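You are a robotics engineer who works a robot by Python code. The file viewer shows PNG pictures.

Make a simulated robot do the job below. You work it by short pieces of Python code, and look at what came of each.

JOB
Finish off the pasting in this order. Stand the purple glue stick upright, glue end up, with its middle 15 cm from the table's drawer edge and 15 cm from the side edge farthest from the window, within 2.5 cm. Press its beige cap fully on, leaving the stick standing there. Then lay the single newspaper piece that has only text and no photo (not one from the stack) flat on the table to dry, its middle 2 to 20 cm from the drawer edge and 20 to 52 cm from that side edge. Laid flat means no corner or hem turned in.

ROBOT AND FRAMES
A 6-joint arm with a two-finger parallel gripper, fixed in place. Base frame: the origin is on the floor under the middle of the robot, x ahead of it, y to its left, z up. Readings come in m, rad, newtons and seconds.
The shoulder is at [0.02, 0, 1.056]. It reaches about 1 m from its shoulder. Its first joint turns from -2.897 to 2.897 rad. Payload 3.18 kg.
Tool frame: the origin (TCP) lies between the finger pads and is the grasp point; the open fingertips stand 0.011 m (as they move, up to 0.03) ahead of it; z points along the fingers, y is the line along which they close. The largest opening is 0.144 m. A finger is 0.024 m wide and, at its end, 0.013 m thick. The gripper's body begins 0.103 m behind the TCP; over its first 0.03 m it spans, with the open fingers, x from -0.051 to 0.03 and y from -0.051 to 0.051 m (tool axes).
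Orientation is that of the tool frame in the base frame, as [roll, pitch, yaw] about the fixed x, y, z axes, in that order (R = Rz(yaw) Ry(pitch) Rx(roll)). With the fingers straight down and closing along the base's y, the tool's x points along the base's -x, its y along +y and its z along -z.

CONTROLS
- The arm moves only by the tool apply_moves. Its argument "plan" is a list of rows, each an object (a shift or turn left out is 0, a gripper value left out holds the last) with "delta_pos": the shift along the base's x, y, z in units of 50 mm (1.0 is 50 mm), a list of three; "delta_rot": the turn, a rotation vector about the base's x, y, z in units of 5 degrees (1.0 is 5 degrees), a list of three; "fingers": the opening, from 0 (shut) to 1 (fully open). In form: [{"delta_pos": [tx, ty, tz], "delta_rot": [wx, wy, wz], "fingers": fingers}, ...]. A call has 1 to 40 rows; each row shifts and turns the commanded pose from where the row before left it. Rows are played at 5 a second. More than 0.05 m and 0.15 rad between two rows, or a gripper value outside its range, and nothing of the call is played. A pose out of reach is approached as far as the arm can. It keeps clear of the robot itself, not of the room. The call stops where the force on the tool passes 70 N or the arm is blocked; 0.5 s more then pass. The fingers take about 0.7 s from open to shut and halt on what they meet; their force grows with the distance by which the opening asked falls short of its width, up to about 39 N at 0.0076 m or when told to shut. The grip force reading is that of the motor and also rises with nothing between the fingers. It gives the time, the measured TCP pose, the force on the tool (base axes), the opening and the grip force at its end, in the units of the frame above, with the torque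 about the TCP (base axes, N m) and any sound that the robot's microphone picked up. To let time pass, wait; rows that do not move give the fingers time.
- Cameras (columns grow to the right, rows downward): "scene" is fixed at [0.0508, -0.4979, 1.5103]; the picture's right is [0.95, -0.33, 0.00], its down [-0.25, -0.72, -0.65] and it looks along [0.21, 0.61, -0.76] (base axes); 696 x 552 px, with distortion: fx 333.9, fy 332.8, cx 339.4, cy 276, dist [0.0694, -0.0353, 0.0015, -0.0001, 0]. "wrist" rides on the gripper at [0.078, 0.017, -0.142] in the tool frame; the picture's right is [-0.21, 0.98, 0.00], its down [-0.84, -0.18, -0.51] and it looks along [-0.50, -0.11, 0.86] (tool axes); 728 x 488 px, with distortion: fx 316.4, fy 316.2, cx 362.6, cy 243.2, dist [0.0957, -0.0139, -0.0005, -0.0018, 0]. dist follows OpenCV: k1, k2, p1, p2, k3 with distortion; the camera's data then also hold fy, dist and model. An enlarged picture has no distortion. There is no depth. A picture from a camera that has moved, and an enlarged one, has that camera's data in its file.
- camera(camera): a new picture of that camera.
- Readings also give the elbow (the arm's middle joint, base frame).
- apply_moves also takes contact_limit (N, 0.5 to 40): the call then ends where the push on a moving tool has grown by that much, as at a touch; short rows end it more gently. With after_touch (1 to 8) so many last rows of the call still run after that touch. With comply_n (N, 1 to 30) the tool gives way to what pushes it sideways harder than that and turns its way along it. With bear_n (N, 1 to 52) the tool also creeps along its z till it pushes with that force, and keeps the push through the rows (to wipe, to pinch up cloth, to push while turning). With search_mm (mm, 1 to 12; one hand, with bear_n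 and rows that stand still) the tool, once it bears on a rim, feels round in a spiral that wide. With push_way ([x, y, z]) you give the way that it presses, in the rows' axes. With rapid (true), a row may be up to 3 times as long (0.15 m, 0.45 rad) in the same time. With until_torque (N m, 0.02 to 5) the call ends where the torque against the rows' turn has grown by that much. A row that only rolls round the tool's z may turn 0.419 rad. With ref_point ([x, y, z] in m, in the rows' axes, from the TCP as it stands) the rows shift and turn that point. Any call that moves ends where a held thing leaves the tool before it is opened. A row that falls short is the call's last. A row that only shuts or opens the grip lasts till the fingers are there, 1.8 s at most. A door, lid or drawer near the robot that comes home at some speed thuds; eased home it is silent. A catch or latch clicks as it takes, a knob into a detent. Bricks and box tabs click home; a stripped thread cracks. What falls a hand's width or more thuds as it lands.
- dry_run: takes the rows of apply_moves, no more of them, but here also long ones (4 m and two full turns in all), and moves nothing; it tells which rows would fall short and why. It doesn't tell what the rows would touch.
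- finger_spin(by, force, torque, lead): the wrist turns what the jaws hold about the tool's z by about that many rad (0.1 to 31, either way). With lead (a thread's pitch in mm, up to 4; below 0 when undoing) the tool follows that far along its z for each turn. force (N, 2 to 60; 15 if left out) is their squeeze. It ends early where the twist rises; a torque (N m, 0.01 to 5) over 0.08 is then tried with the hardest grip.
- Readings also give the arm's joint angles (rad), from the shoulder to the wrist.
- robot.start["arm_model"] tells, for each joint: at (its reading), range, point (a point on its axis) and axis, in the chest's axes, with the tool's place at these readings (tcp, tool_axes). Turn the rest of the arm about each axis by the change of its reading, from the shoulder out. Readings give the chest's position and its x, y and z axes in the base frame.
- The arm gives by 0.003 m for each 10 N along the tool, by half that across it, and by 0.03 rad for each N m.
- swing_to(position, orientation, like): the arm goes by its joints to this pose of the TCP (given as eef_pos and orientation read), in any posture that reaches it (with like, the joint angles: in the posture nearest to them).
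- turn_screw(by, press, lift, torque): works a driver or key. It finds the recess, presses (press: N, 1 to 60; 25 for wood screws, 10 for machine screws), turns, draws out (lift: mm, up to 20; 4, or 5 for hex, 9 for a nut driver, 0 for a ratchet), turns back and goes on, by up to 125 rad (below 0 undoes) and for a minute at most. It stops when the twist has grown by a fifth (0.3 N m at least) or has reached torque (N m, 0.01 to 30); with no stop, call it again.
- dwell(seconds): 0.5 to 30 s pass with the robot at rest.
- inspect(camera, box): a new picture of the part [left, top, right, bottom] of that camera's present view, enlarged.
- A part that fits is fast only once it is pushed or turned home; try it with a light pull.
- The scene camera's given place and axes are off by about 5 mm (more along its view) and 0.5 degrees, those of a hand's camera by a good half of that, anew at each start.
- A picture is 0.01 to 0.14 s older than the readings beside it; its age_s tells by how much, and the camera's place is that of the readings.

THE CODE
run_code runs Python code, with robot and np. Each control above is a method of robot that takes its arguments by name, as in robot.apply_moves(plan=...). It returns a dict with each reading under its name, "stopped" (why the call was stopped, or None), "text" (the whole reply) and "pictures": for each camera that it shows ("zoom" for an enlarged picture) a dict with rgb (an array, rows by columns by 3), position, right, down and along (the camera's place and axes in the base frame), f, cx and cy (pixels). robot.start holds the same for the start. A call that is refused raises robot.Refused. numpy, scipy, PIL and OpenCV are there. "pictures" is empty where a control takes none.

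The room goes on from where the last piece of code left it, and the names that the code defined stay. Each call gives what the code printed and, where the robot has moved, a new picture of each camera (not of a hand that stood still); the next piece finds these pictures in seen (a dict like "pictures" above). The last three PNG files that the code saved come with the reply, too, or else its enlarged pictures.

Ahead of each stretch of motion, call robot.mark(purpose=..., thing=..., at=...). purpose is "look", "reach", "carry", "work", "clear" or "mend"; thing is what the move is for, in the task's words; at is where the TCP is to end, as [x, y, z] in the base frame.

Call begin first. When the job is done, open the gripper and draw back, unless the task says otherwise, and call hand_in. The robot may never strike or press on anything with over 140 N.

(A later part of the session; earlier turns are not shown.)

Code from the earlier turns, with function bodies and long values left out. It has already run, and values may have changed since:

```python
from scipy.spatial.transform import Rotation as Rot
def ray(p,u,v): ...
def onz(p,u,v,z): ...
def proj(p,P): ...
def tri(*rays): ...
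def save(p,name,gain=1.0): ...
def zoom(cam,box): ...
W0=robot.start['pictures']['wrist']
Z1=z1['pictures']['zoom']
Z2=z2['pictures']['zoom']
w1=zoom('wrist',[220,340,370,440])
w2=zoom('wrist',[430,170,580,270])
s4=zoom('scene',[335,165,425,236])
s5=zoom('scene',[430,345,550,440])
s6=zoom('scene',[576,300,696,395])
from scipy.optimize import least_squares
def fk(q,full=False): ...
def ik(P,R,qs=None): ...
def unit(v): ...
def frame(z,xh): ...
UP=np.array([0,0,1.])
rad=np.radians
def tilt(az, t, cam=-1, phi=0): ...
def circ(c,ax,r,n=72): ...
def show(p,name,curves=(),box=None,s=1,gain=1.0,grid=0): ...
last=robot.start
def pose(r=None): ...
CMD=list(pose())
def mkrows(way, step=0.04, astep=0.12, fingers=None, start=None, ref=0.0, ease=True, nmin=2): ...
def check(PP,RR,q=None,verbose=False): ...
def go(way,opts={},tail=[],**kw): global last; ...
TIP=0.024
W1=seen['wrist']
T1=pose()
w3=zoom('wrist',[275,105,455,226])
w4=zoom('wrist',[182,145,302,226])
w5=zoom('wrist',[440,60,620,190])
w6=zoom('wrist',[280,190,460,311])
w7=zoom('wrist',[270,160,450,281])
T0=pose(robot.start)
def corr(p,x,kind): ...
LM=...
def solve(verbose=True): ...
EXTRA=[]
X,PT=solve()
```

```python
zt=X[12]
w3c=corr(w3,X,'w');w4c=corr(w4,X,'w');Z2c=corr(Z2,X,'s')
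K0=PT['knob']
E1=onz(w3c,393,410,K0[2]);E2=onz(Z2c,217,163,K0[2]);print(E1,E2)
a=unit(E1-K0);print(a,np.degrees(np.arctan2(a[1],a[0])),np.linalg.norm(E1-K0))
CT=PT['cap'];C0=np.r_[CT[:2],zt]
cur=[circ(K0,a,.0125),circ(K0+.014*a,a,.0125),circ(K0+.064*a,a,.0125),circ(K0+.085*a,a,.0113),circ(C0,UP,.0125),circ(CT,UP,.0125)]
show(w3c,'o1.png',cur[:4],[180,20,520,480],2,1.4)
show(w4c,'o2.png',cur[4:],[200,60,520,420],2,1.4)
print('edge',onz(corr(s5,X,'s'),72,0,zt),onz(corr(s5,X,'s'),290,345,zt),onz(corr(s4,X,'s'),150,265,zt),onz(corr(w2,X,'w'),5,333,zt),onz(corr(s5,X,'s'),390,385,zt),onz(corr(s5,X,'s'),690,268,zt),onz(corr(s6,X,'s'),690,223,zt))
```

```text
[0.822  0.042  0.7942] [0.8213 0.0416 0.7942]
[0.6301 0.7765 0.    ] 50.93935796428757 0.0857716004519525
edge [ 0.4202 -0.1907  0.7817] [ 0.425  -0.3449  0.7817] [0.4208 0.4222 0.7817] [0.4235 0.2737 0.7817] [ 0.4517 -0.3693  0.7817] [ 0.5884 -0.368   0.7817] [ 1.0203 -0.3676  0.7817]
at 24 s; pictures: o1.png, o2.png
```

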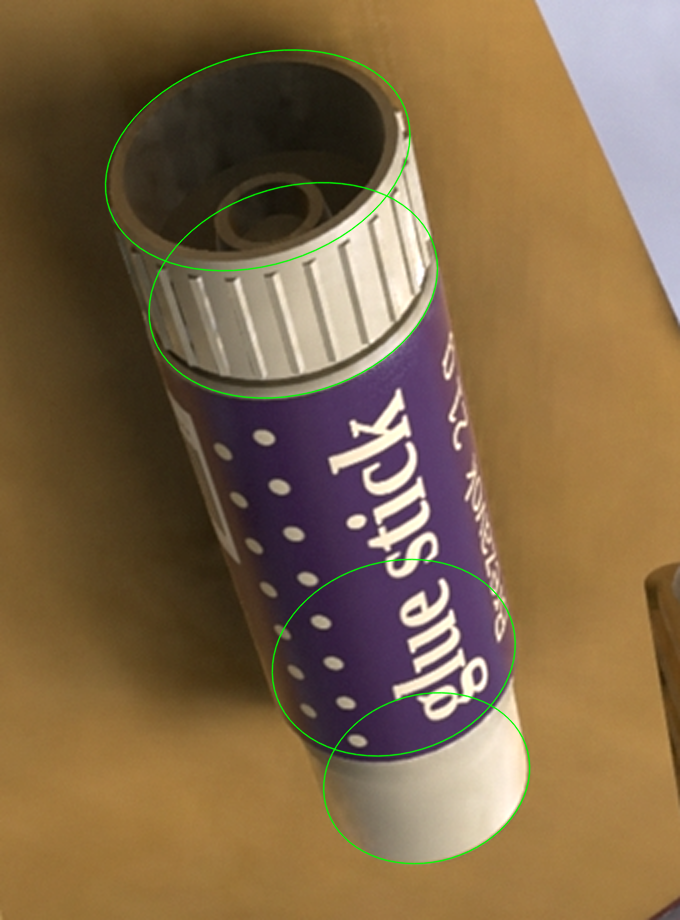

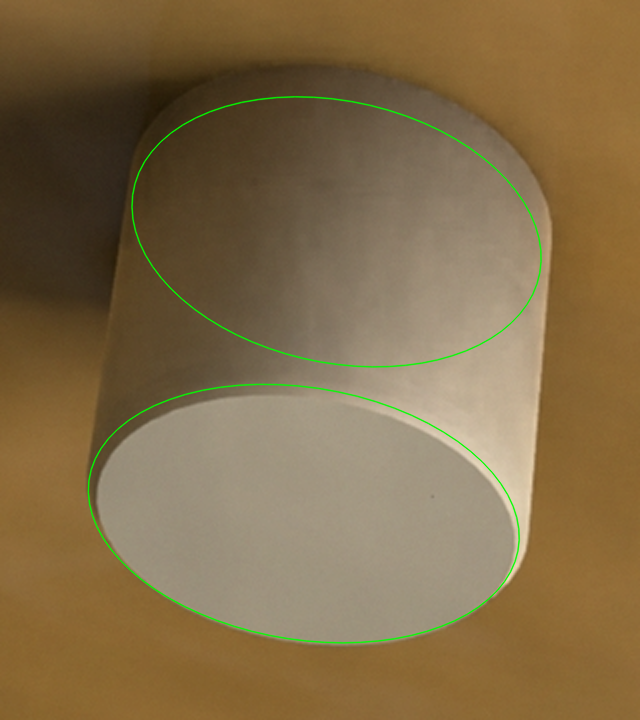

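```python
G=K0+0.040*a
R1=tilt(50.9,29)
robot.mark(purpose='reach',thing='purple glue stick',at=(G-TIP*R1[:,2]).tolist())
go([(G+0.006*UP,R1)],ref=TIP,fingers=0.042,step=0.02)
print(CMD[0])
T2=pose()
w8=zoom('wrist',[265,130,465,264])
s9=zoom('scene',[470,200,586,292])
cur=[circ(K0,a,.0125),circ(K0+.014*a,a,.0125),circ(K0+.064*a,a,.0125),circ(K0+.085*a,a,.0113)]
show(corr(w8,X,'w'),'o1.png',cur,None,1.5,1.4)
show(corr(s9,X,'s'),'o2.png',[],None,1.2,1.4)
```

```text
clock: 26.0
eef_pos: [0.7857, -0.0034, 0.8218]
orientation: [-3.14, 0.506, -2.251]
force: [0.3, -0.4, -0.4]
wrist_torque: [0.02, 0.01, 0.0]
width: 0.0416
grasp_force: 0.1
joint angles: [0.15, 1.162, 0.0, 0.895, 0.564, 0.895, -1.356]
elbow: [0.3905, -0.0562, 1.1805]
joints allow a turn about the tool's z of: [4.363, -1.571]
chest position: [0.0003, 0.0013, 1.0568]
chest axes: [[1.0, 0.0, 0.0], [0.0, 1.0, 0.0], [0.0, 0.0, 1.0]]
[ 0.7858 -0.0026  0.8212]
at 26 s; pictures: scene, wrist, o1.png, o2.png
```

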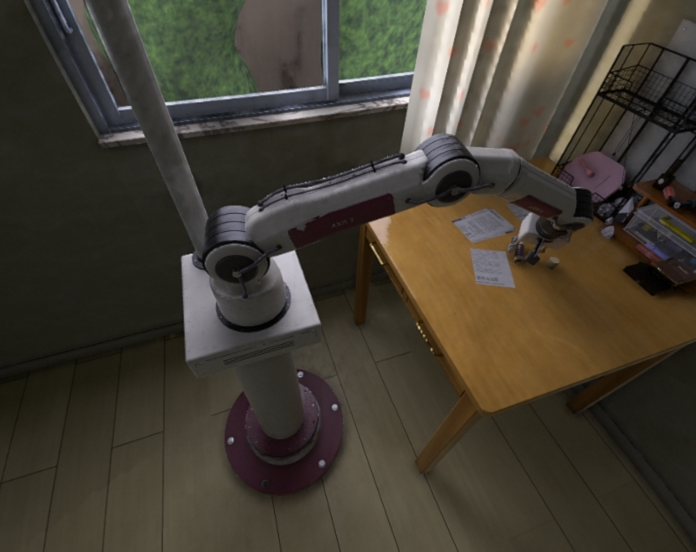

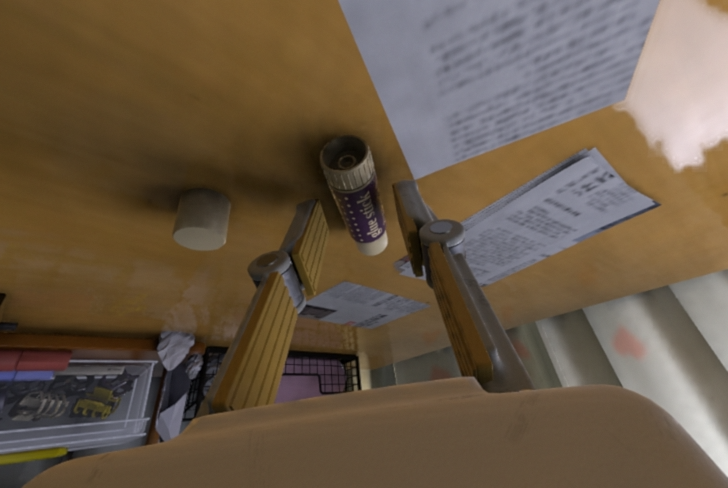

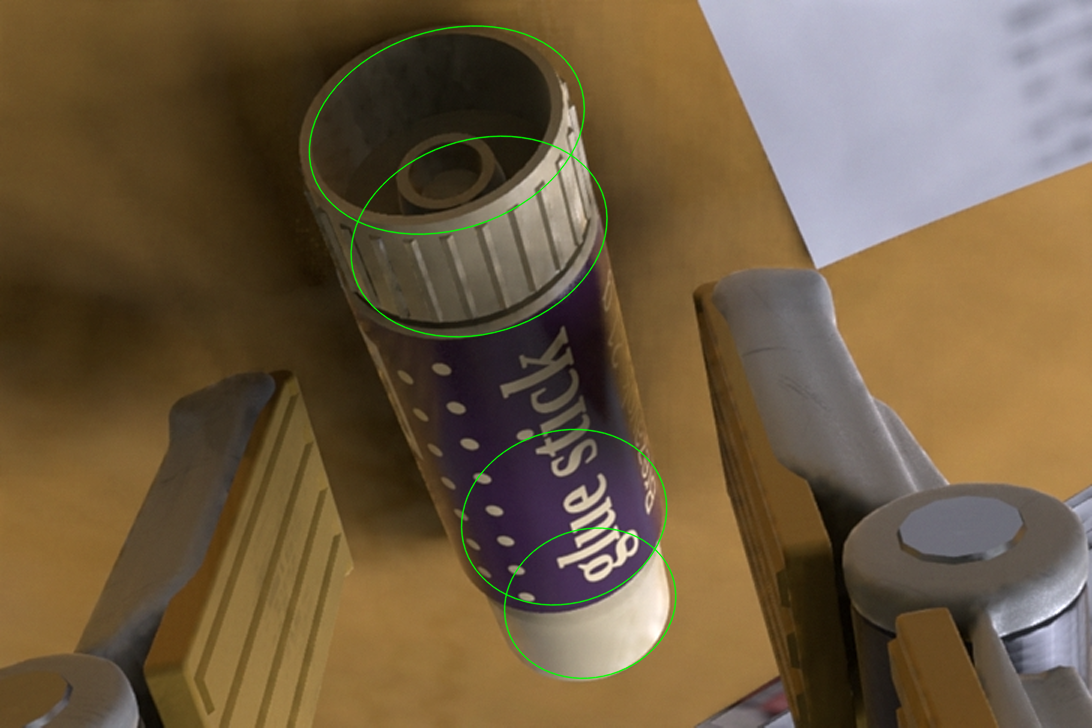

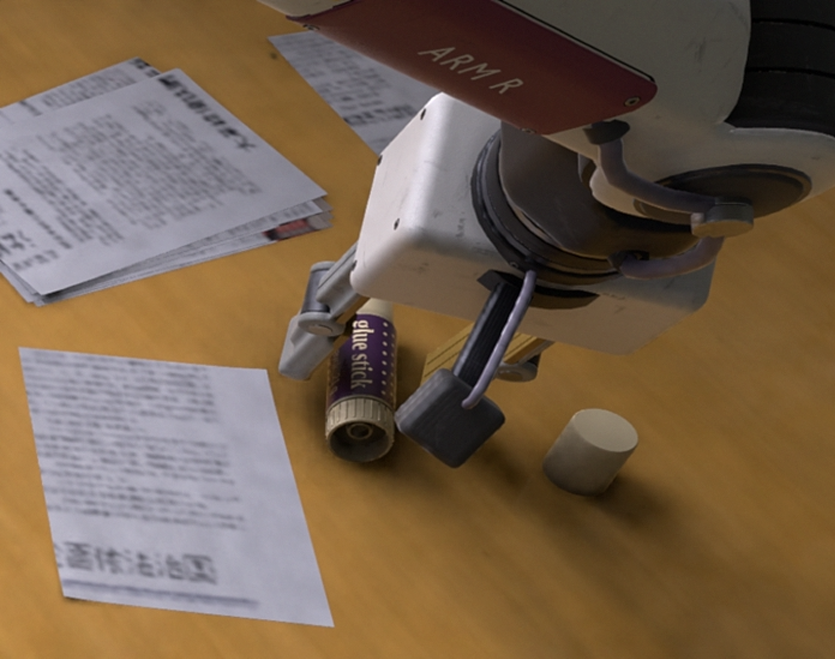

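```python
w9=zoom('wrist',[520,90,710,217])
w10=zoom('wrist',[135,172,275,266])
w11=zoom('wrist',[290,250,440,350])
```

```text
at 29 s; pictures: 027_zoom.png, 028_zoom.png, 029_zoom.png
```

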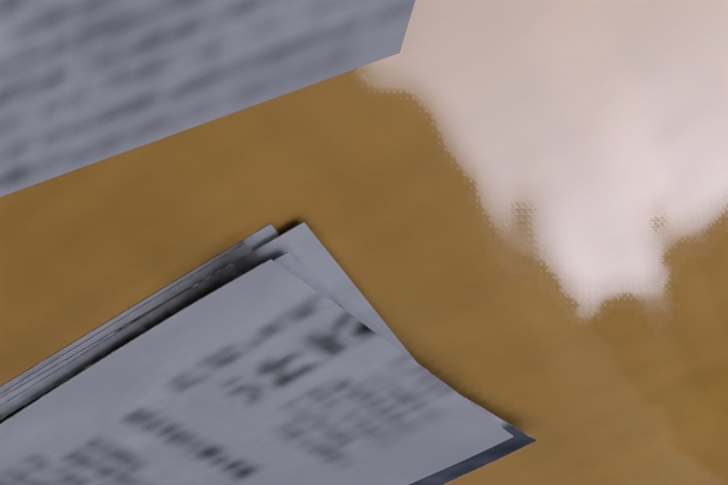

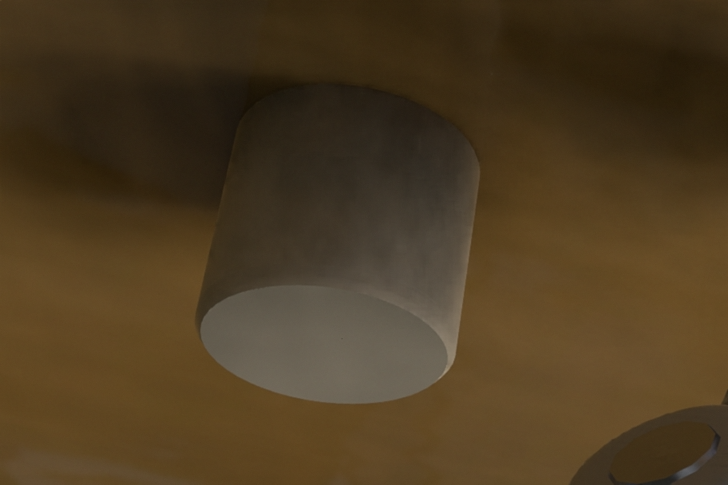

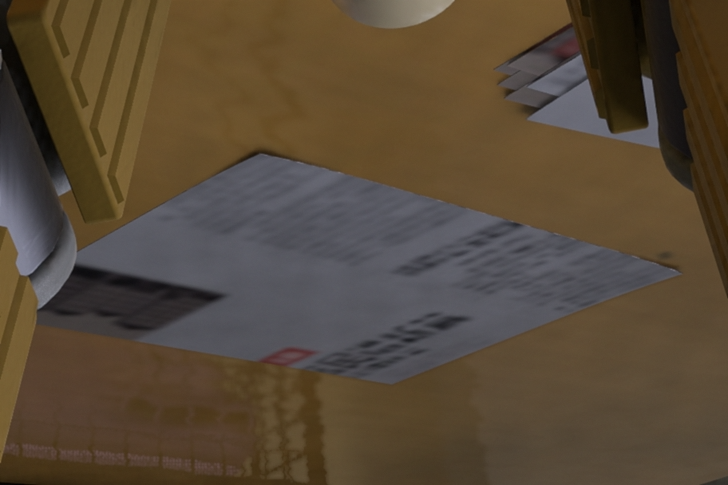

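```python
LM['p1'][1].append((w9,'w',400,53));LM['p2'][1].append((w8,'w',818/1.5,268/1.5));LM['st1'][1].append((w9,'w',536,440))
LM['knob'][1].append((w8,'w',437/1.5,130/1.5));LM['cap'][1].append((w10,'w',324,344.5))
LM['ph1'][1].append((w11,'w',259,153));LM['ph2'][1].append((w11,'w',682,273));LM['ph3'][1].append((w11,'w',393,384))
LM['cap']=(0.0265,LM['cap'][1])
def key(p): return tuple(np.round(p['position'],4))
VW={}
def vcorr(p,x,k,vw=None):
    q=corr(p,x,k);vw=VW if vw is None else vw
    if k=='w' and key(p) in vw:
        d=vw[key(p)];Rv=Rot.from_rotvec(d[3:]).as_matrix();c=np.array(p['position'])+0.163*np.array(p['along'])
        q['position']=c+Rv@(q['position']-c)+d[:3]
        for n in ('right','down','along'): q[n]=Rv@q[n]
    return q
PADS=[(w7,T1,1,-.0251,'t',0,(171,160)),(w7,T1,-1,-.0251,'t',0,(217,305)),(w7,T1,1,.0251,'t',0,(520,87)),
      (w7,T1,1,-.0251,'t',1,(77,384)),(w6,T1,-1,-.0251,'t',1,(110,427)),(w7,T1,-1,.0251,'t',1,(623,463)),
      (w2,T0,1,.0718,.011,0,(350,24)),(w2,T0,-1,.0718,.011,0,(349,241)),(w2,T0,1,.0718,.011,1,(683,291))]
ZPRIOR=None
def solve(verbose=True,padsig=12):
    names=list(LM);keys=sorted({key(o[0]) for n in names for o in LM[n][1] if o[1]=='w'})
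    x0=np.r_[np.zeros(12),0.78,0.026,0.058,0.0118]
    for n in names:
        h,ob=LM[n];x0=np.r_[x0,onz(ob[0][0],ob[0][2],ob[0][3],0.775+(0.05 if h is None else h))]
    n0=len(x0);x0=np.r_[x0,np.zeros(6*len(keys))]
    def res(x,pr=False):
        vw={k:x[n0+6*i:n0+6*i+6] for i,k in enumerate(keys)}
        r=list(x[0:3]/[.004,.004,.008])+list(x[3:6]/rad(.45))+list(x[6:9]/.0022)+list(x[9:12]/rad(.28))
        for d in vw.values(): r+=list(d[:3]/.0005)+list(d[3:]/.003)
        for i,n in enumerate(names):
            P=x[16+3*i:19+3*i];h,ob=LM[n]
            if h is not None:r.append((P[2]-x[12]-h)/(0.0005 if h<0.02 else 0.001))
            for p,k,u,v in ob:
                e=proj(vcorr(p,x,k,vw),P)-[u,v];r+=list(e/1.3)
                if pr:print(n,k,e.round(1),P)
        tip,ln,hw=x[13:16]
        for p,T,sx,y,t,b,uv in PADS:
            e=proj(corr(p,x,'w'),T[0]+T[1]@np.array([sx*hw,y,(tip if t=='t' else t)-b*ln]))-uv;r+=list(e/padsig)
        if ZPRIOR: r.append((x[12]-ZPRIOR[0])/ZPRIOR[1])
        return np.array(r)
    s=least_squares(res,x0,x_scale=0.01,max_nfev=12)
    if verbose: res(s.x,True)
    sd=np.sqrt(np.diag(np.linalg.inv(s.jac.T@s.jac)))
    print('scene',s.x[:3],np.degrees(s.x[3:6]),'wrist',s.x[6:9],np.degrees(s.x[9:12]),'zt,tip,len,hw',s.x[12:16],'sd',sd[12:16],'cost',s.cost)
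    VW.clear();VW.update({k:s.x[n0+6*i:n0+6*i+6] for i,k in enumerate(keys)});print(list(VW.values()))
    return s.x,{n:s.x[16+3*i:19+3*i] for i,n in enumerate(names)}
X,PT=solve()
```

```text
p1 s [ 0.2 -0. ] [0.6753 0.0738 0.7829]
p1 w [-0.2  0.7] [0.6753 0.0738 0.7829]
p1 w [0.1 0. ] [0.6753 0.0738 0.7829]
p1 w [0.2 0.1] [0.6753 0.0738 0.7829]
p2 s [-0.4 -0.1] [0.7679 0.0288 0.7834]
p2 w [ 0.2 -0.6] [0.7679 0.0288 0.7834]
p2 w [-0.3  0.5] [0.7679 0.0288 0.7834]
p4 s [0.3 0.6] [ 0.6136 -0.053   0.7836]
p4 w [ 0.3 -0.3] [ 0.6136 -0.053   0.7836]
ph1 s [1.1 0.2] [0.9041 0.0794 0.7834]
ph1 w [0. 0.] [0.9041 0.0794 0.7834]
ph1 w [ 0.3 -0.1] [0.9041 0.0794 0.7834]
ph2 s [-0.   0.1] [0.9115 0.2216 0.7834]
ph2 w [0.1 0.4] [0.9115 0.2216 0.7834]
ph2 w [-0.1 -0.3] [0.9115 0.2216 0.7834]
ph3 s [ 0.1 -0. ] [1.0155 0.2147 0.7834]
ph3 w [ 0.1 -0.3] [1.0155 0.2147 0.7834]
ph3 w [0.  0.2] [1.0155 0.2147 0.7834]
st1 s [-0.3  0.2] [0.6863 0.202  0.7846]
st1 w [0.6 0.1] [0.6863 0.202  0.7846]
st1 w [-0.5 -0.2] [0.6863 0.202  0.7846]
knob s [0.2 0.2] [ 0.767  -0.0263  0.796 ]
knob w [-0.1  0.7] [ 0.767  -0.0263  0.796 ]
knob w [ 0.2 -0.6] [ 0.767  -0.0263  0.796 ]
cap s [-0.6 -0.7] [ 0.8514 -0.0617  0.8098]
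cap w [-0.9 -0.2] [ 0.8514 -0.0617  0.8098]
cap w [0.5 0.1] [ 0.8514 -0.0617  0.8098]
scene [ 0.0001 -0.0011  0.0031] [ 0.2198  0.1852 -0.681 ] wrist [-0.0018  0.0022  0.0004] [-0.1508  0.0605  0.029 ] zt,tip,len,hw [0.7834 0.0258 0.0583 0.0119] sd [0.0014 0.0017 0.0015 0.0006] cost 14.133740230216858
[array([ 0.0001,  0.    ,  0.0001,  0.0004, -0.0029,  0.0008]), array([-0.    , -0.0007,  0.0004,  0.0004,  0.0015,  0.0006]), array([-0.0001, -0.0001, -0.0001,  0.0006, -0.0002, -0.0009]), array([ 0.0001,  0.0007, -0.0002, -0.002 , -0.001 , -0.001 ]), array([-0.0002,  0.0001, -0.0001, -0.0007,  0.0005,  0.0011])]
at 29 s; pictures: none, as the robot has not moved
```

```python
zt=X[12]
def grip(w,extra=0):
    global last
    last=robot.apply_moves(plan=[{'fingers':w/0.144}]+[{}]*extra);print(last['text'])
go([(G+0.0003*UP,R1)],ref=TIP,opts={'contact_limit':4},ease=False)
grip(0.020)
w12=zoom('wrist',[265,130,465,264])
```

```text
clock: 30.4
eef_pos: [0.7863, -0.0018, 0.8162]
orientation: [-3.14, 0.506, -2.251]
force: [0.1, 0.8, -0.4]
wrist_torque: [0.01, 0.01, 0.01]
width: 0.0416
grasp_force: 0.1
joint angles: [0.148, 1.171, 0.0, 0.892, 0.567, 0.89, -1.36]
elbow: [0.3942, -0.0556, 1.173]
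joints allow a turn about the tool's z of: [4.363, -1.571]
chest position: [0.0003, 0.0013, 1.0568]
chest axes: [[1.0, 0.0, 0.0], [0.0, 1.0, 0.0], [0.0, 0.0, 1.0]]
clock: 31.5
eef_pos: [0.7863, -0.0017, 0.8157]
orientation: [-3.14, 0.506, -2.251]
force: [0.4, 0.6, 0.1]
mean force: [0.03, -0.19, 0.08]
wrist_torque: [0.02, 0.0, -0.02]
width: 0.0248
grasp_force: 19.7
joint angles: [0.148, 1.173, 0.0, 0.892, 0.565, 0.89, -1.36]
elbow: [0.3942, -0.0556, 1.173]
joints allow a turn about the tool's z of: [4.363, -1.571]
chest position: [0.0003, 0.0013, 1.0568]
chest axes: [[1.0, 0.0, 0.0], [0.0, 1.0, 0.0], [0.0, 0.0, 1.0]]
at 31 s; pictures: scene, wrist, 032_zoom.png
```

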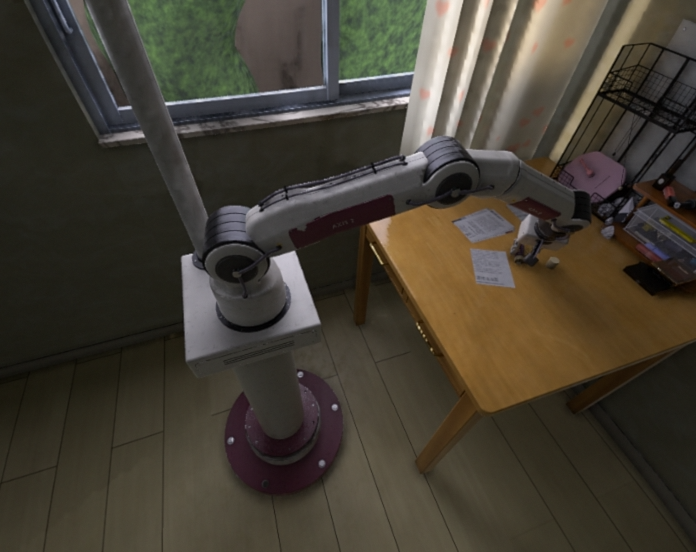

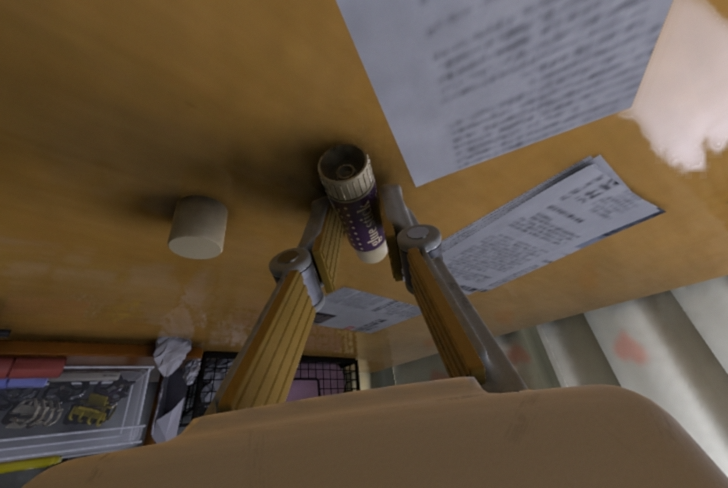

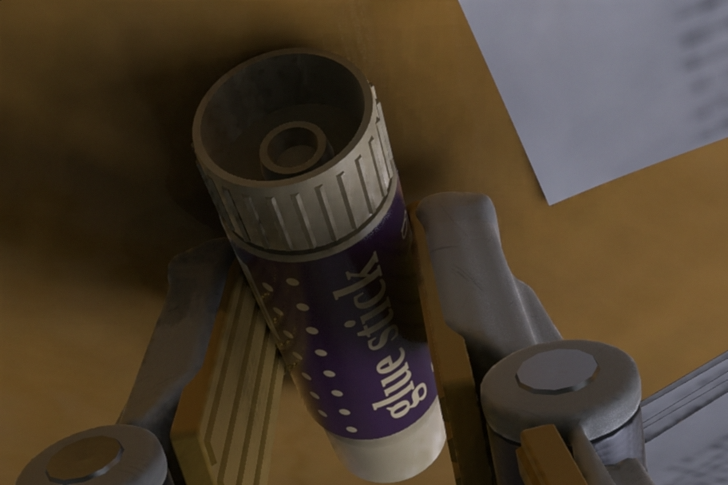

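```python
AZ=70;L=np.array([0.505,-0.17,G[2]+0.0003])
RL=tilt(AZ,29)
way=[(G+[-0.012,-0.008,0.035],R1),((G+L)/2+[0,0,0.05],tilt(60,29)),(L+[0.01,0.006,0.03],RL),(L+[0,0,0.006],RL)]
rows,PP,RR=mkrows(way,ref=TIP,step=0.03);q=check(PP,RR);print(len(rows),robot.dry_run(plan=rows)['text'])
rows2,PP2,RR2=mkrows([(L,tilt(AZ,-32))],ref=TIP,start=(PP[-1],RR[-1]));q2=check(PP2,RR2,q)
ST=np.array([0.573,-0.219,zt+0.045])
for azs in (-20,0,15,25):
    rows3,PP3,RR3=mkrows([(L+0.04*UP,tilt(AZ,-25)),(ST+0.03*UP,tilt(azs,58)),(ST,tilt(azs,58))],ref=TIP,start=(PP2[-1],RR2[-1]));print(azs,len(rows3));check(PP3,RR3,q2)
```

```text
ik err 0.0000 max dq [0.05 0.05 0.11 0.03 0.02 0.1 ] q5 range 0.87 0.91 end [ 0.61  0.79  1.74  0.66  0.87 -2.33]
15 every row is in reach
ik err 0.0000 max dq [0.07 0.04 0.03 0.19 0.08 0.22] q5 range 0.64 0.92 end [ 0.05  0.83  1.71 -0.69  0.92 -0.75]
-20 21
ik err 0.0348 max dq [0.04 0.07 0.05 1.35 0.16 1.27] q5 range 0.05 0.92 end [ 0.5   0.73  2.32  2.86  0.9  -3.  ]
0 19
ik err 0.0092 max dq [0.04 0.07 0.04 0.44 0.13 0.38] q5 range 0.26 0.92 end [ 0.63  0.76  2.24  2.42  0.89 -3.  ]
15 18
ik err 0.0000 max dq [0.05 0.07 0.04 0.28 0.11 0.24] q5 range 0.42 0.92 end [ 0.73  0.81  2.11  2.    0.9  -2.9 ]
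25 18
ik err 0.0000 max dq [0.06 0.07 0.03 0.22 0.09 0.19] q5 range 0.52 0.93 end [ 0.78  0.85  1.97  1.71  0.93 -2.76]
at 31 s; pictures: scene, wrist
```

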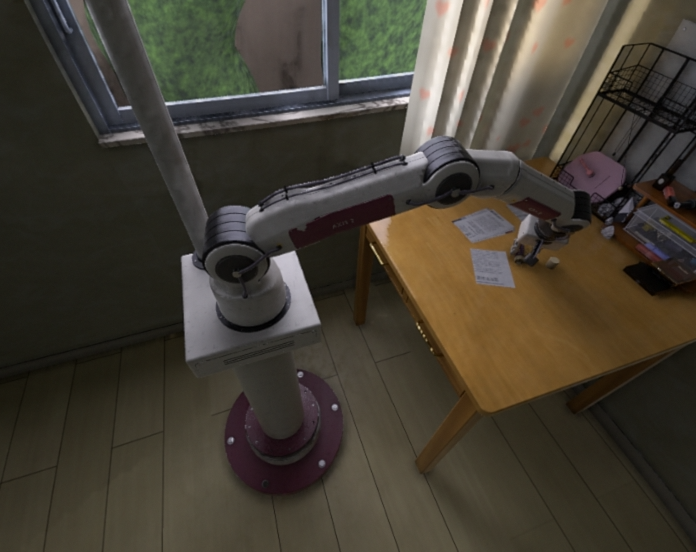

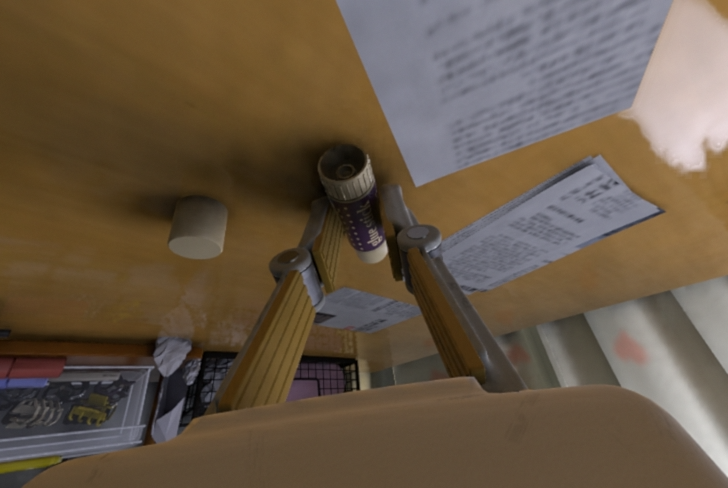

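```python
robot.mark(purpose='carry',thing='purple glue stick, nearer so it can be gripped for standing',at=(L-TIP*RL[:,2]).tolist())
go(way,ref=TIP,step=0.03)
go([(L-0.001*UP,RL)],ref=TIP,opts={'contact_limit':2.5},ease=False,nmin=4)
print(CMD[0])
w13=zoom('wrist',[265,130,465,264])
```

```text
clock: 33.6
eef_pos: [0.6279, -0.1043, 0.8652]
orientation: [3.14, 0.508, -2.077]
force: [-0.1, 1.3, 1.1]
wrist_torque: [-0.01, -0.04, -0.04]
width: 0.019
grasp_force: 0.0
joint angles: [0.38, 0.82, 0.0, 1.494, 0.675, 0.883, -1.897]
elbow: [0.3107, -0.1171, 1.297]
joints allow a turn about the tool's z of: [4.887, -1.047]
chest position: [0.0003, 0.0013, 1.0568]
chest axes: [[1.0, 0.0, 0.0], [0.0, 1.0, 0.0], [0.0, 0.0, 1.0]]
stopped in row 9: the held thing left the tool; the commanded pose is now the measured one
clock: 40.5
eef_pos: [0.5017, -0.1811, 0.8162]
orientation: [3.141, 0.51, -1.923]
force: [0.1, -0.2, 0.1]
wrist_torque: [0.01, -0.03, 0.03]
width: 0.0193
grasp_force: 0.0
joint angles: [0.604, 0.799, 0.0, 1.735, 0.668, 0.867, -2.332]
elbow: [0.2747, -0.1773, 1.3043]
joints allow a turn about the tool's z of: [5.236, -0.698]
chest position: [0.0003, 0.0013, 1.0568]
chest axes: [[1.0, 0.0, 0.0], [0.0, 1.0, 0.0], [0.0, 0.0, 1.0]]
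[ 0.501  -0.1809  0.8145]
at 40 s; pictures: scene, wrist, 038_zoom.png
```

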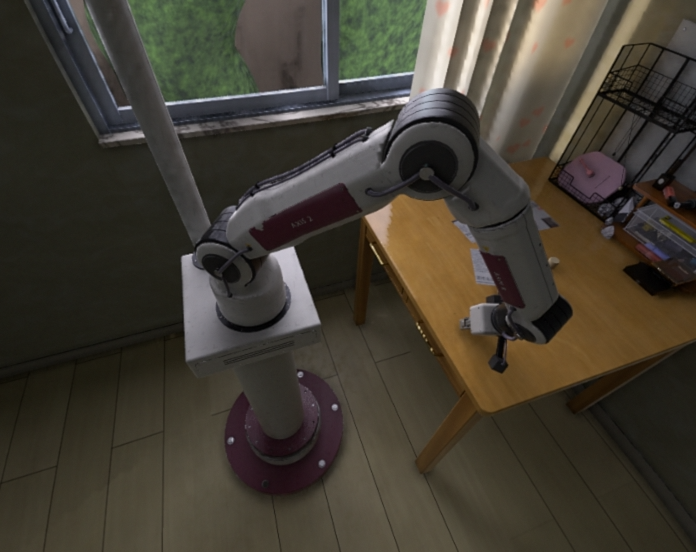

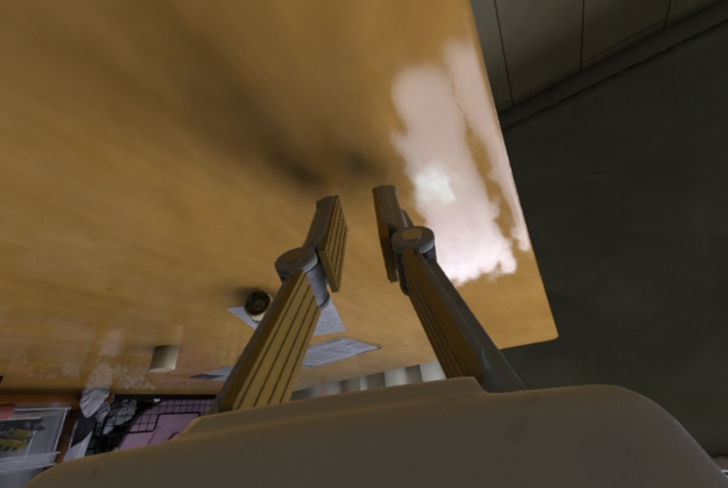

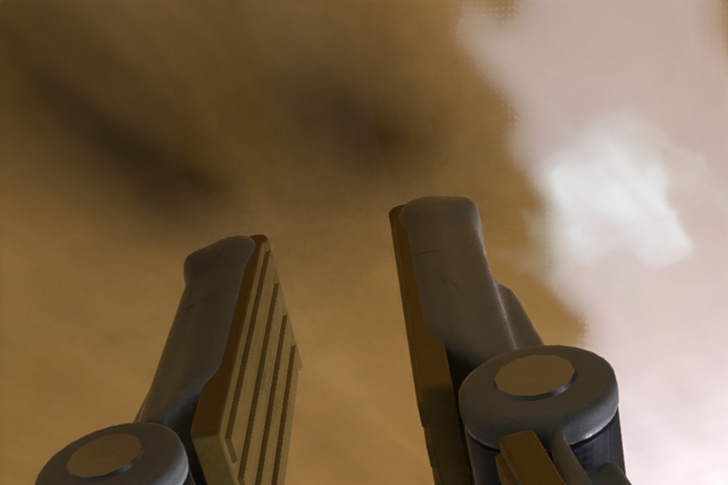

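```python
T3=pose()
w14=zoom('wrist',[205,268,355,368])
s10=zoom('scene',[450,220,566,312])
w15=zoom('wrist',[130,320,250,400])
```

```text
at 40 s; pictures: 040_zoom.png, 041_zoom.png, 042_zoom.png
```

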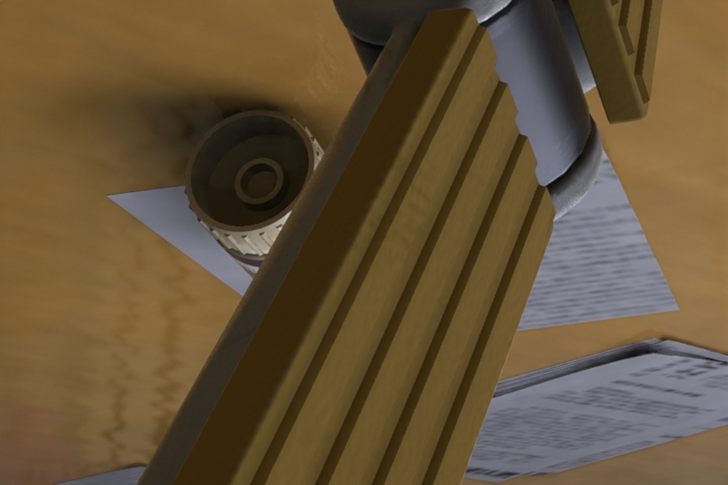

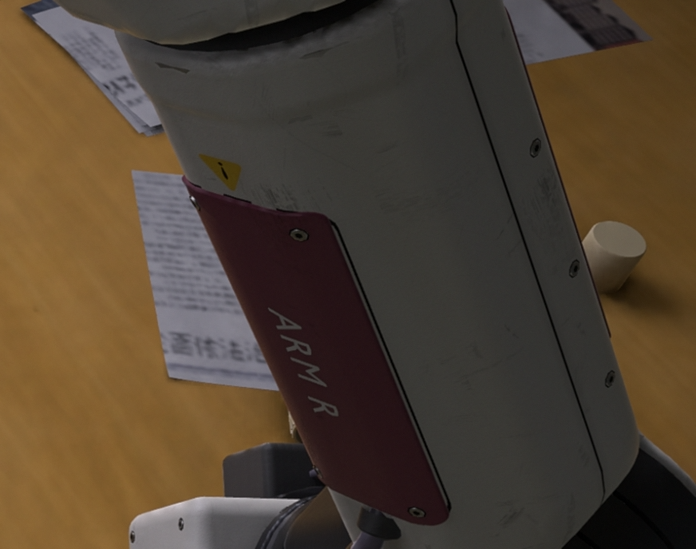

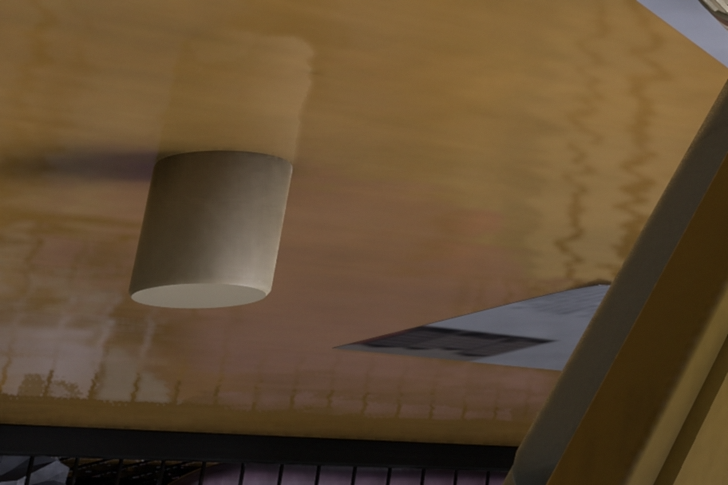

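```python
LM['p3']=(0,[(Z1,'s',377,488),(w14,'w',106,195)]);LM['p1'][1].append((w14,'w',679,310));LM['cap'][1].append((w15,'w',199,295.5))
LM['ph4']=(0,[(Z1,'s',584,198),(w15,'w',333,348)])
X,PT=solve()
zt=X[12]
print('knob now',onz(vcorr(w14,X,'w'),250,170,zt+.0125))
def intool(p,T,u,v,axis,val):
    o,d=ray(corr(p,X,'w'),u,v);o=T[1].T@(o-T[0]);d=T[1].T@d
    return o+d*(val-o[axis])/d[axis]
print('tips 19mm',intool(w13,T3,268,236,0,.012),intool(w13,T3,302,368,0,-.012),intool(w13,T3,389,208,0,.012),'rear',intool(w13,T3,219,434,0,.012))
print('tips 42mm',intool(w8,T2,293/1.5,371/1.5,0,.012),intool(w8,T2,354/1.5,572/1.5,0,-.012),intool(w8,T2,694/1.5,286/1.5,0,.012),'rear',intool(w8,T2,180/1.5,668/1.5,0,.012))
print('tips 50mm',intool(w7,T1,171,160,0,.012),intool(w7,T1,217,305,0,-.012),intool(w7,T1,520,87,0,.012),'rear',intool(w7,T1,77,384,0,.012))
print('open',intool(w2,T0,350,24,0,.012),intool(w2,T0,349,241,0,-.012),intool(w2,T0,683,291,0,.012))
Tg=(np.array([0.7863,-0.0017,0.8157]),Rot.from_euler('xyz',[-3.14,0.506,-2.251]).as_matrix())
print('gripping',intool(w12,Tg,409,207,0,.012),'rear',intool(w12,Tg,198,432,0,.012),'knob',intool(w12,Tg,283,117,1,0))
save(np.vstack([w12['rgb'],w13['rgb']]),'o1.png',1.8)
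```

```text
p1 s [ 0.5 -0. ] [0.6756 0.0736 0.783 ]
p1 w [-0.3  0.8] [0.6756 0.0736 0.783 ]
p1 w [-0.1 -0. ] [0.6756 0.0736 0.783 ]
p1 w [0.1 0.1] [0.6756 0.0736 0.783 ]
p1 w [ 0.7 -0.1] [0.6756 0.0736 0.783 ]
p2 s [-0.5 -0.1] [0.768  0.0288 0.7835]
p2 w [ 0.2 -0.6] [0.768  0.0288 0.7835]
p2 w [-0.3  0.6] [0.768  0.0288 0.7835]
p4 s [0.4 0.6] [ 0.6137 -0.0531  0.7837]
p4 w [ 0.3 -0.4] [ 0.6137 -0.0531  0.7837]
ph1 s [0.9 0.2] [0.9041 0.0795 0.7835]
ph1 w [-0.  0.] [0.9041 0.0795 0.7835]
ph1 w [ 0.3 -0.1] [0.9041 0.0795 0.7835]
ph2 s [-0.2  0.1] [0.9116 0.2216 0.7835]
ph2 w [0.1 0.4] [0.9116 0.2216 0.7835]
ph2 w [-0.1 -0.3] [0.9116 0.2216 0.7835]
ph3 s [-0.  -0.1] [1.0157 0.2148 0.7835]
ph3 w [-0.  -0.3] [1.0157 0.2148 0.7835]
ph3 w [-0.   0.2] [1.0157 0.2148 0.7835]
st1 s [-0.2  0.2] [0.6865 0.2018 0.7846]
st1 w [0.6 0.1] [0.6865 0.2018 0.7846]
st1 w [-0.5 -0.2] [0.6865 0.2018 0.7846]
knob s [0.1 0. ] [ 0.767  -0.0262  0.796 ]
knob w [-0.2  0.7] [ 0.767  -0.0262  0.796 ]
knob w [ 0.2 -0.6] [ 0.767  -0.0262  0.796 ]
cap s [-0.8 -0.7] [ 0.8519 -0.0613  0.8094]
cap w [-0.7 -0.2] [ 0.8519 -0.0613  0.8094]
cap w [0.5 0. ] [ 0.8519 -0.0613  0.8094]
cap w [-0.5  0.3] [ 0.8519 -0.0613  0.8094]
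p3 s [-0.1  0.5] [ 0.7059 -0.098   0.7833]
p3 w [0.  0.4] [ 0.7059 -0.098   0.7833]
ph4 s [ 0.6 -0.1] [1.0079 0.0729 0.7837]
ph4 w [ 0.2 -0.5] [1.0079 0.0729 0.7837]
scene [-0.     -0.0004  0.0044] [ 0.2536  0.228  -0.7099] wrist [-0.0018  0.0021  0.0007] [-0.1872  0.0652  0.0068] zt,tip,len,hw [0.7835 0.0256 0.0581 0.0119] sd [0.0012 0.0017 0.0014 0.0006] cost 15.610144005359201
[array([ 0.0001,  0.    ,  0.0001,  0.0004, -0.003 ,  0.0001]), array([-0.0001,  0.    ,  0.0003, -0.0003, -0.0003,  0.0014]), array([ 0.    , -0.0007,  0.0002,  0.0004,  0.0013,  0.0004]), array([-0.    , -0.0001, -0.0001,  0.0006, -0.0003, -0.001 ]), array([ 0.0001,  0.0007, -0.0003, -0.0017, -0.001 , -0.0013]), array([-0.0002,  0.0001, -0.0001, -0.0007,  0.0005,  0.0008])]
knob now [ 0.6514 -0.1097  0.796 ]
tips 19mm [ 0.012  -0.0112  0.02  ] [-0.012  -0.0117  0.0219] [0.012  0.0074 0.0214] rear [ 0.012  -0.0131 -0.0355]
tips 42mm [ 0.012  -0.0227  0.0264] [-0.012  -0.0224  0.0249] [0.012  0.0202 0.0273] rear [ 0.012  -0.0247 -0.0312]
tips 50mm [ 0.012  -0.024   0.0225] [-0.012  -0.0241  0.0231] [0.012  0.025  0.0241] rear [ 0.012  -0.0258 -0.0337]
open [0.012  0.0711 0.0116] [-0.012   0.0703  0.0094] [ 0.012   0.0728 -0.0466]
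gripping [0.012  0.011  0.0278] rear [ 0.012  -0.0161 -0.0294] knob [ 0.0405  0.     -0.0117]
at 40 s; pictures: o1.png
```

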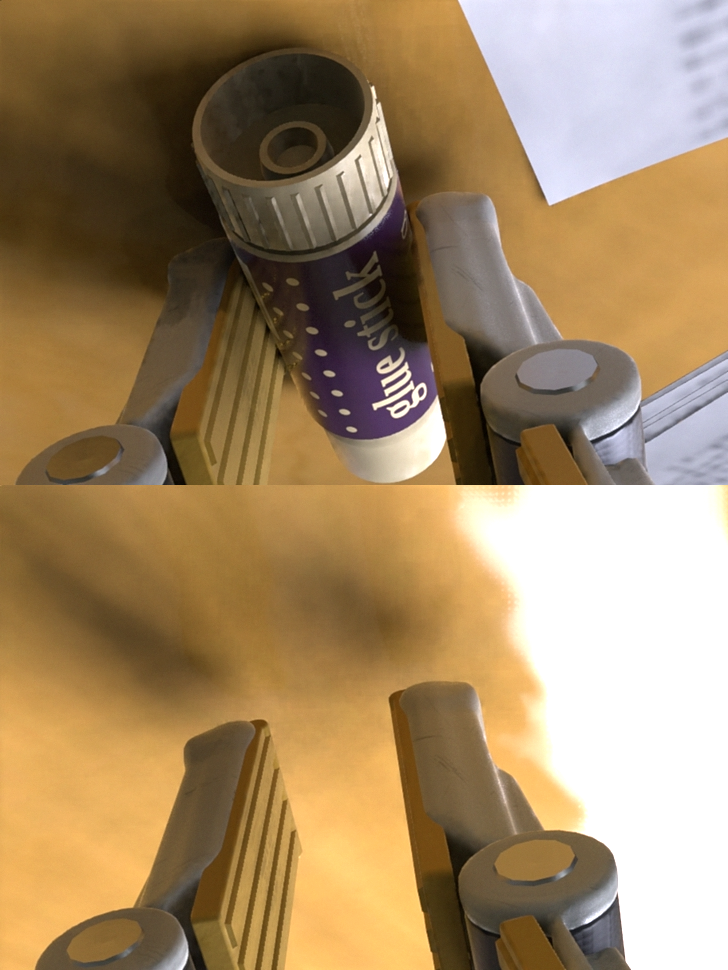

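```python
A0=np.c_[W0['right'],W0['down'],W0['along']]
CT_R=T0[1].T@A0; CT_p=T0[1].T@(W0['position']-T0[0]);print(CT_p,CT_R.T)
def toolof(p):
    A=np.c_[p['right'],p['down'],p['along']];R=Rot.from_matrix(A@CT_R.T).as_matrix()
    return np.array(p['position'])-R@CT_p,R
for p,T in ((w2,T0),(w7,T1),(w8,T2),(w12,Tg),(w13,T3),(w14,T3)):
    t=toolof(p);print(t[0]-T[0],Rot.from_matrix(t[1]@T[1].T).as_rotvec())
PADS=[(p[0],toolof(p[0]))+tuple(p[2:]) for p in PADS]
X,PT=solve(False);zt=X[12]
def intool(p,u,v,axis,val):
    T=toolof(p)
    o,d=ray(corr(p,X,'w'),u,v);o=T[1].T@(o-T[0]);d=T[1].T@d
    return o+d*(val-o[axis])/d[axis]
print('tips 19mm',intool(w13,268,236,0,.012),intool(w13,302,368,0,-.012),intool(w13,389,208,0,.012),'rear',intool(w13,219,434,0,.012))
print('tips 42mm',intool(w8,293/1.5,371/1.5,0,.012),intool(w8,354/1.5,572/1.5,0,-.012),intool(w8,694/1.5,286/1.5,0,.012),'rear',intool(w8,180/1.5,668/1.5,0,.012))
print('tips 50mm',intool(w7,171,160,0,.012),intool(w7,217,305,0,-.012),intool(w7,520,87,0,.012),'rear',intool(w7,77,384,0,.012))
print('open',intool(w2,350,24,0,.012),intool(w2,349,241,0,-.012),intool(w2,683,291,0,.012))
print('gripping',intool(w12,409,207,0,.012),'rear',intool(w12,198,432,0,.012),'knob',intool(w12,283,117,1,0))
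t=toolof(w12);print('stick mid in tool',t[1].T@(PT['knob']+0.04*a-t[0]),t[1].T@(PT['knob']-t[0]),t[1].T@a)
print('knob now',onz(vcorr(w14,X,'w'),250,170,zt+.0125))
```

```text
[ 0.0783  0.0176 -0.1413] [[-0.2094  0.9778 -0.0004]
 [-0.8427 -0.1806 -0.5071]
 [-0.4961 -0.1058  0.8618]]
[-0.0001  0.     -0.0001] [-0.      0.0001  0.0002]
[-0.0008  0.0031  0.0011] [-0.0013 -0.0073  0.0014]
[-0.0016 -0.      0.002 ] [ 0.0002  0.0011 -0.0011]
[-0.0006  0.0001  0.0002] [-0.0014  0.0016  0.0021]
[0.0008 0.0015 0.0019] [ 0.0009 -0.0001 -0.001 ]
[0.0008 0.0015 0.0019] [ 0.0009 -0.0001 -0.001 ]
scene [-0.0009 -0.0016  0.0058] [ 0.2626  0.1819 -0.7023] wrist [0.0003 0.002  0.0032] [-0.1584  0.091  -0.0117] zt,tip,len,hw [0.782  0.0291 0.0588 0.012 ] sd [0.0012 0.0017 0.0014 0.0005] cost 16.9895973037262
[array([ 0.0001,  0.0001,  0.0001,  0.001 , -0.0027,  0.0009]), array([ 0.0001, -0.0001,  0.0003, -0.0002, -0.0005,  0.0001]), array([-0.    , -0.0007,  0.0003,  0.0006,  0.0013,  0.0004]), array([-0.0001, -0.0001, -0.0002,  0.0006, -0.0002, -0.001 ]), array([ 0.0001,  0.0007, -0.0004, -0.0016, -0.0009, -0.0013]), array([-0.0002,  0.0001, -0.0002, -0.0006,  0.0005,  0.0009])]
tips 19mm [ 0.012  -0.0094  0.0255] [-0.012  -0.0098  0.0267] [0.012  0.0094 0.0269] rear [ 0.012  -0.0113 -0.0309]
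tips 42mm [ 0.012  -0.021   0.0269] [-0.012  -0.0209  0.0265] [0.012  0.0208 0.028 ] rear [ 0.012  -0.023  -0.0294]
tips 50mm [ 0.012 -0.025  0.027] [-0.012  -0.025   0.0272] [0.012  0.0246 0.0279] rear [ 0.012  -0.0269 -0.0303]
open [0.012  0.0716 0.0099] [-0.012   0.0712  0.0087] [ 0.012   0.0732 -0.0469]
gripping [0.012  0.0125 0.0257] rear [ 0.012  -0.0139 -0.0297] knob [0.0356 0.     0.0026]
stick mid in tool [0.     0.0009 0.0244] [0.035  0.001  0.0051] [-0.8757 -0.0028  0.4828]
knob now [ 0.6513 -0.1064  0.7945]
at 40 s; pictures: none, as the robot has not moved
```

```python
w14c=vcorr(w14,X,'w')
K1=onz(w14c,250,170,zt+.0125)
for i,az in enumerate((45,55)):
    aa=np.array([np.cos(rad(az)),np.sin(rad(az)),0])
    show(w14c,'o%d.png'%(i+1),[circ(K1,aa,.0122),circ(K1+.014*aa,aa,.0125),circ(K1+.064*aa,aa,.0125),circ(K1+.085*aa,aa,.0113)],[150,80,400,330],3,1.6)
r=robot.camera(camera='wrist');print(r['text']);print(toolof(r['pictures']['wrist'])[0],last['eef_pos'],CMD[0])
az=52;aa=np.array([np.cos(rad(az)),np.sin(rad(az)),0]);G1=K1+0.045*aa
for phi in (0,5,10,15):
    out=[]
    for t in (-20,-15,-10,-5,0,5,10):
        R=tilt(az,t,-1,phi);q,e=ik(G1-0.018*R[:,2],R,np.array([0.2,.9,0,1.2,0,.9,-1]))
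        out.append('%d:%s'%(t,'ok %.2f'%q[5] if e<1e-3 else '%.3f'%e))
    print(phi,out)
```

```text
taken
[ 0.5025 -0.1796  0.8181] [0.5017, -0.1811, 0.8162] [ 0.501  -0.1809  0.8145]
0 ['-20:0.063', '-15:0.048', '-10:0.033', '-5:0.019', '0:0.007', '5:ok 0.92', '10:ok 0.85']
5 ['-20:0.047', '-15:0.031', '-10:0.015', '-5:ok 0.96', '0:ok 0.87', '5:ok 0.78', '10:ok 0.71']
10 ['-20:0.033', '-15:0.015', '-10:ok 0.95', '-5:ok 0.84', '0:ok 0.73', '5:ok 0.64', '10:ok 0.56']
15 ['-20:0.019', '-15:ok 0.96', '-10:ok 0.84', '-5:ok 0.72', '0:ok 0.61', '5:ok 0.51', '10:ok 0.42']
at 40 s; pictures: o1.png, o2.png
```

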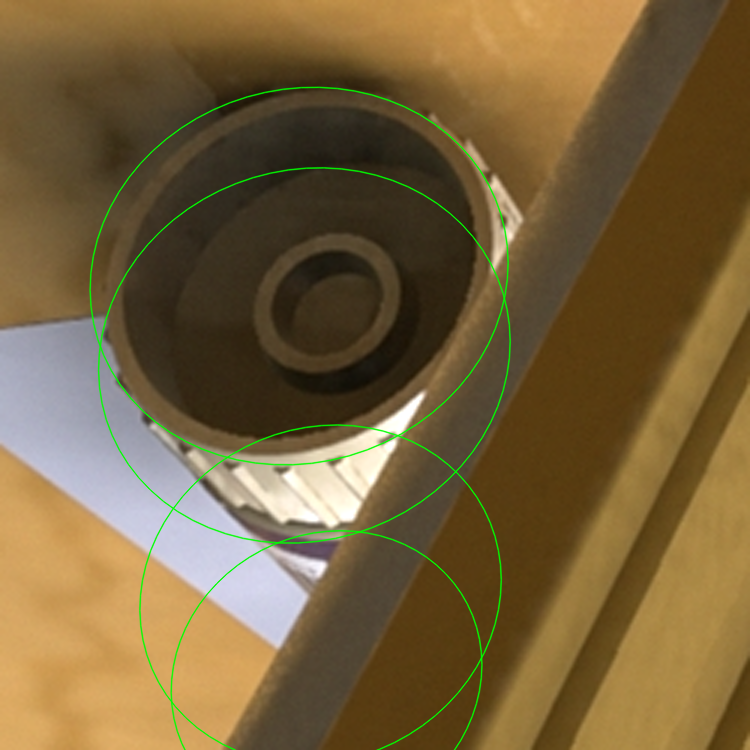

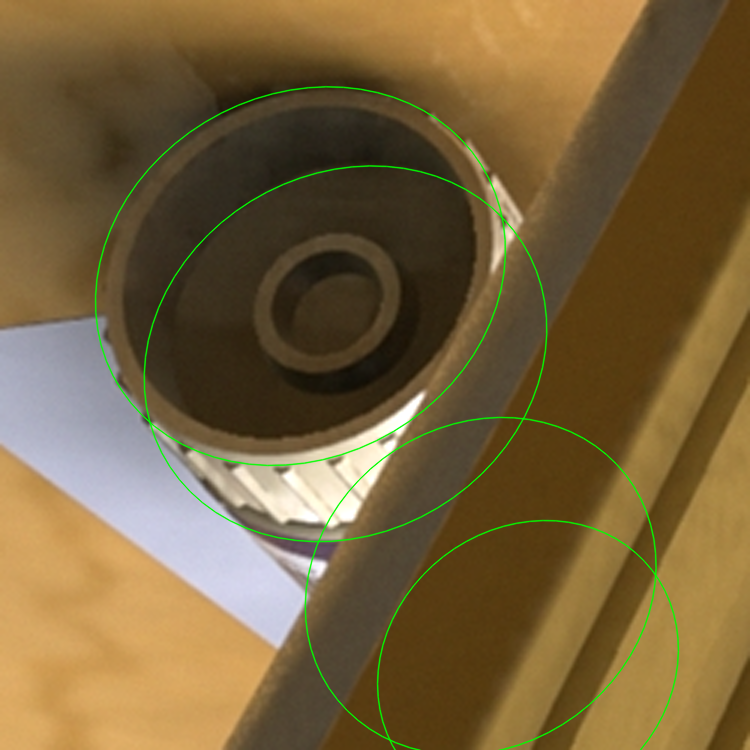

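```python
class Halt(Exception): pass
def go(way,opts={},tail=[],ok=False,**kw):
    global last
    rows,PP,RR=mkrows(way,**kw)
    last=robot.apply_moves(plan=rows+tail,**opts)
    if last['stopped']: CMD[:]=pose()
    else: CMD[:]=[PP[-1],RR[-1]]
    rep()
    if last['stopped'] and not ok: raise Halt(last['stopped'])
    return last
def rep():
    print(' | '.join(l for l in last['text'].split('\n') if not l.startswith(('chest','elbow','joints allow'))),'| cmd',CMD[0])
def grip(w,extra=0):
    global last
    last=robot.apply_moves(plan=[{'fingers':w/0.144}]+[{}]*extra);rep()
az=55;a1=np.array([np.cos(rad(az)),np.sin(rad(az)),0]);G1=K1+0.042*a1
R2=tilt(az,9);TIP=0.018
p0=CMD[0]+TIP*CMD[1][:,2]
way=[(p0+[0.03,0.018,0.035],tilt(67,25)),(G1+[-0.003,-0.004,0.045],R2)]
rows,PP,RR=mkrows(way,ref=TIP,step=0.035);check(PP,RR)
robot.mark(purpose='mend',thing='purple glue stick that slipped out',at=(G1-TIP*R2[:,2]).tolist())
go(way,ref=TIP,step=0.035,fingers=0.044)
w16=zoom('wrist',[255,100,475,247])
s11=zoom('scene',[440,230,556,322])
```

```text
ik err 0.0000 max dq [0.07 0.05 0.12 0.1  0.05 0.2 ] q5 range 0.81 0.94 end [ 0.18  0.91  1.24  0.18  0.94 -1.24]
clock: 42.6 | eef_pos: [0.6712, -0.0796, 0.8565] | orientation: [3.141, 0.156, -2.179] | force: [0.5, -0.5, 0.3] | wrist_torque: [-0.01, -0.02, -0.01] | width: 0.0437 | grasp_force: 0.0 | joint angles: [0.18, 0.909, 0.0, 1.227, 0.178, 0.948, -1.241] | cmd [ 0.6708 -0.0783  0.8572]
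at 43 s; pictures: scene, wrist, 045_zoom.png, 046_zoom.png
```

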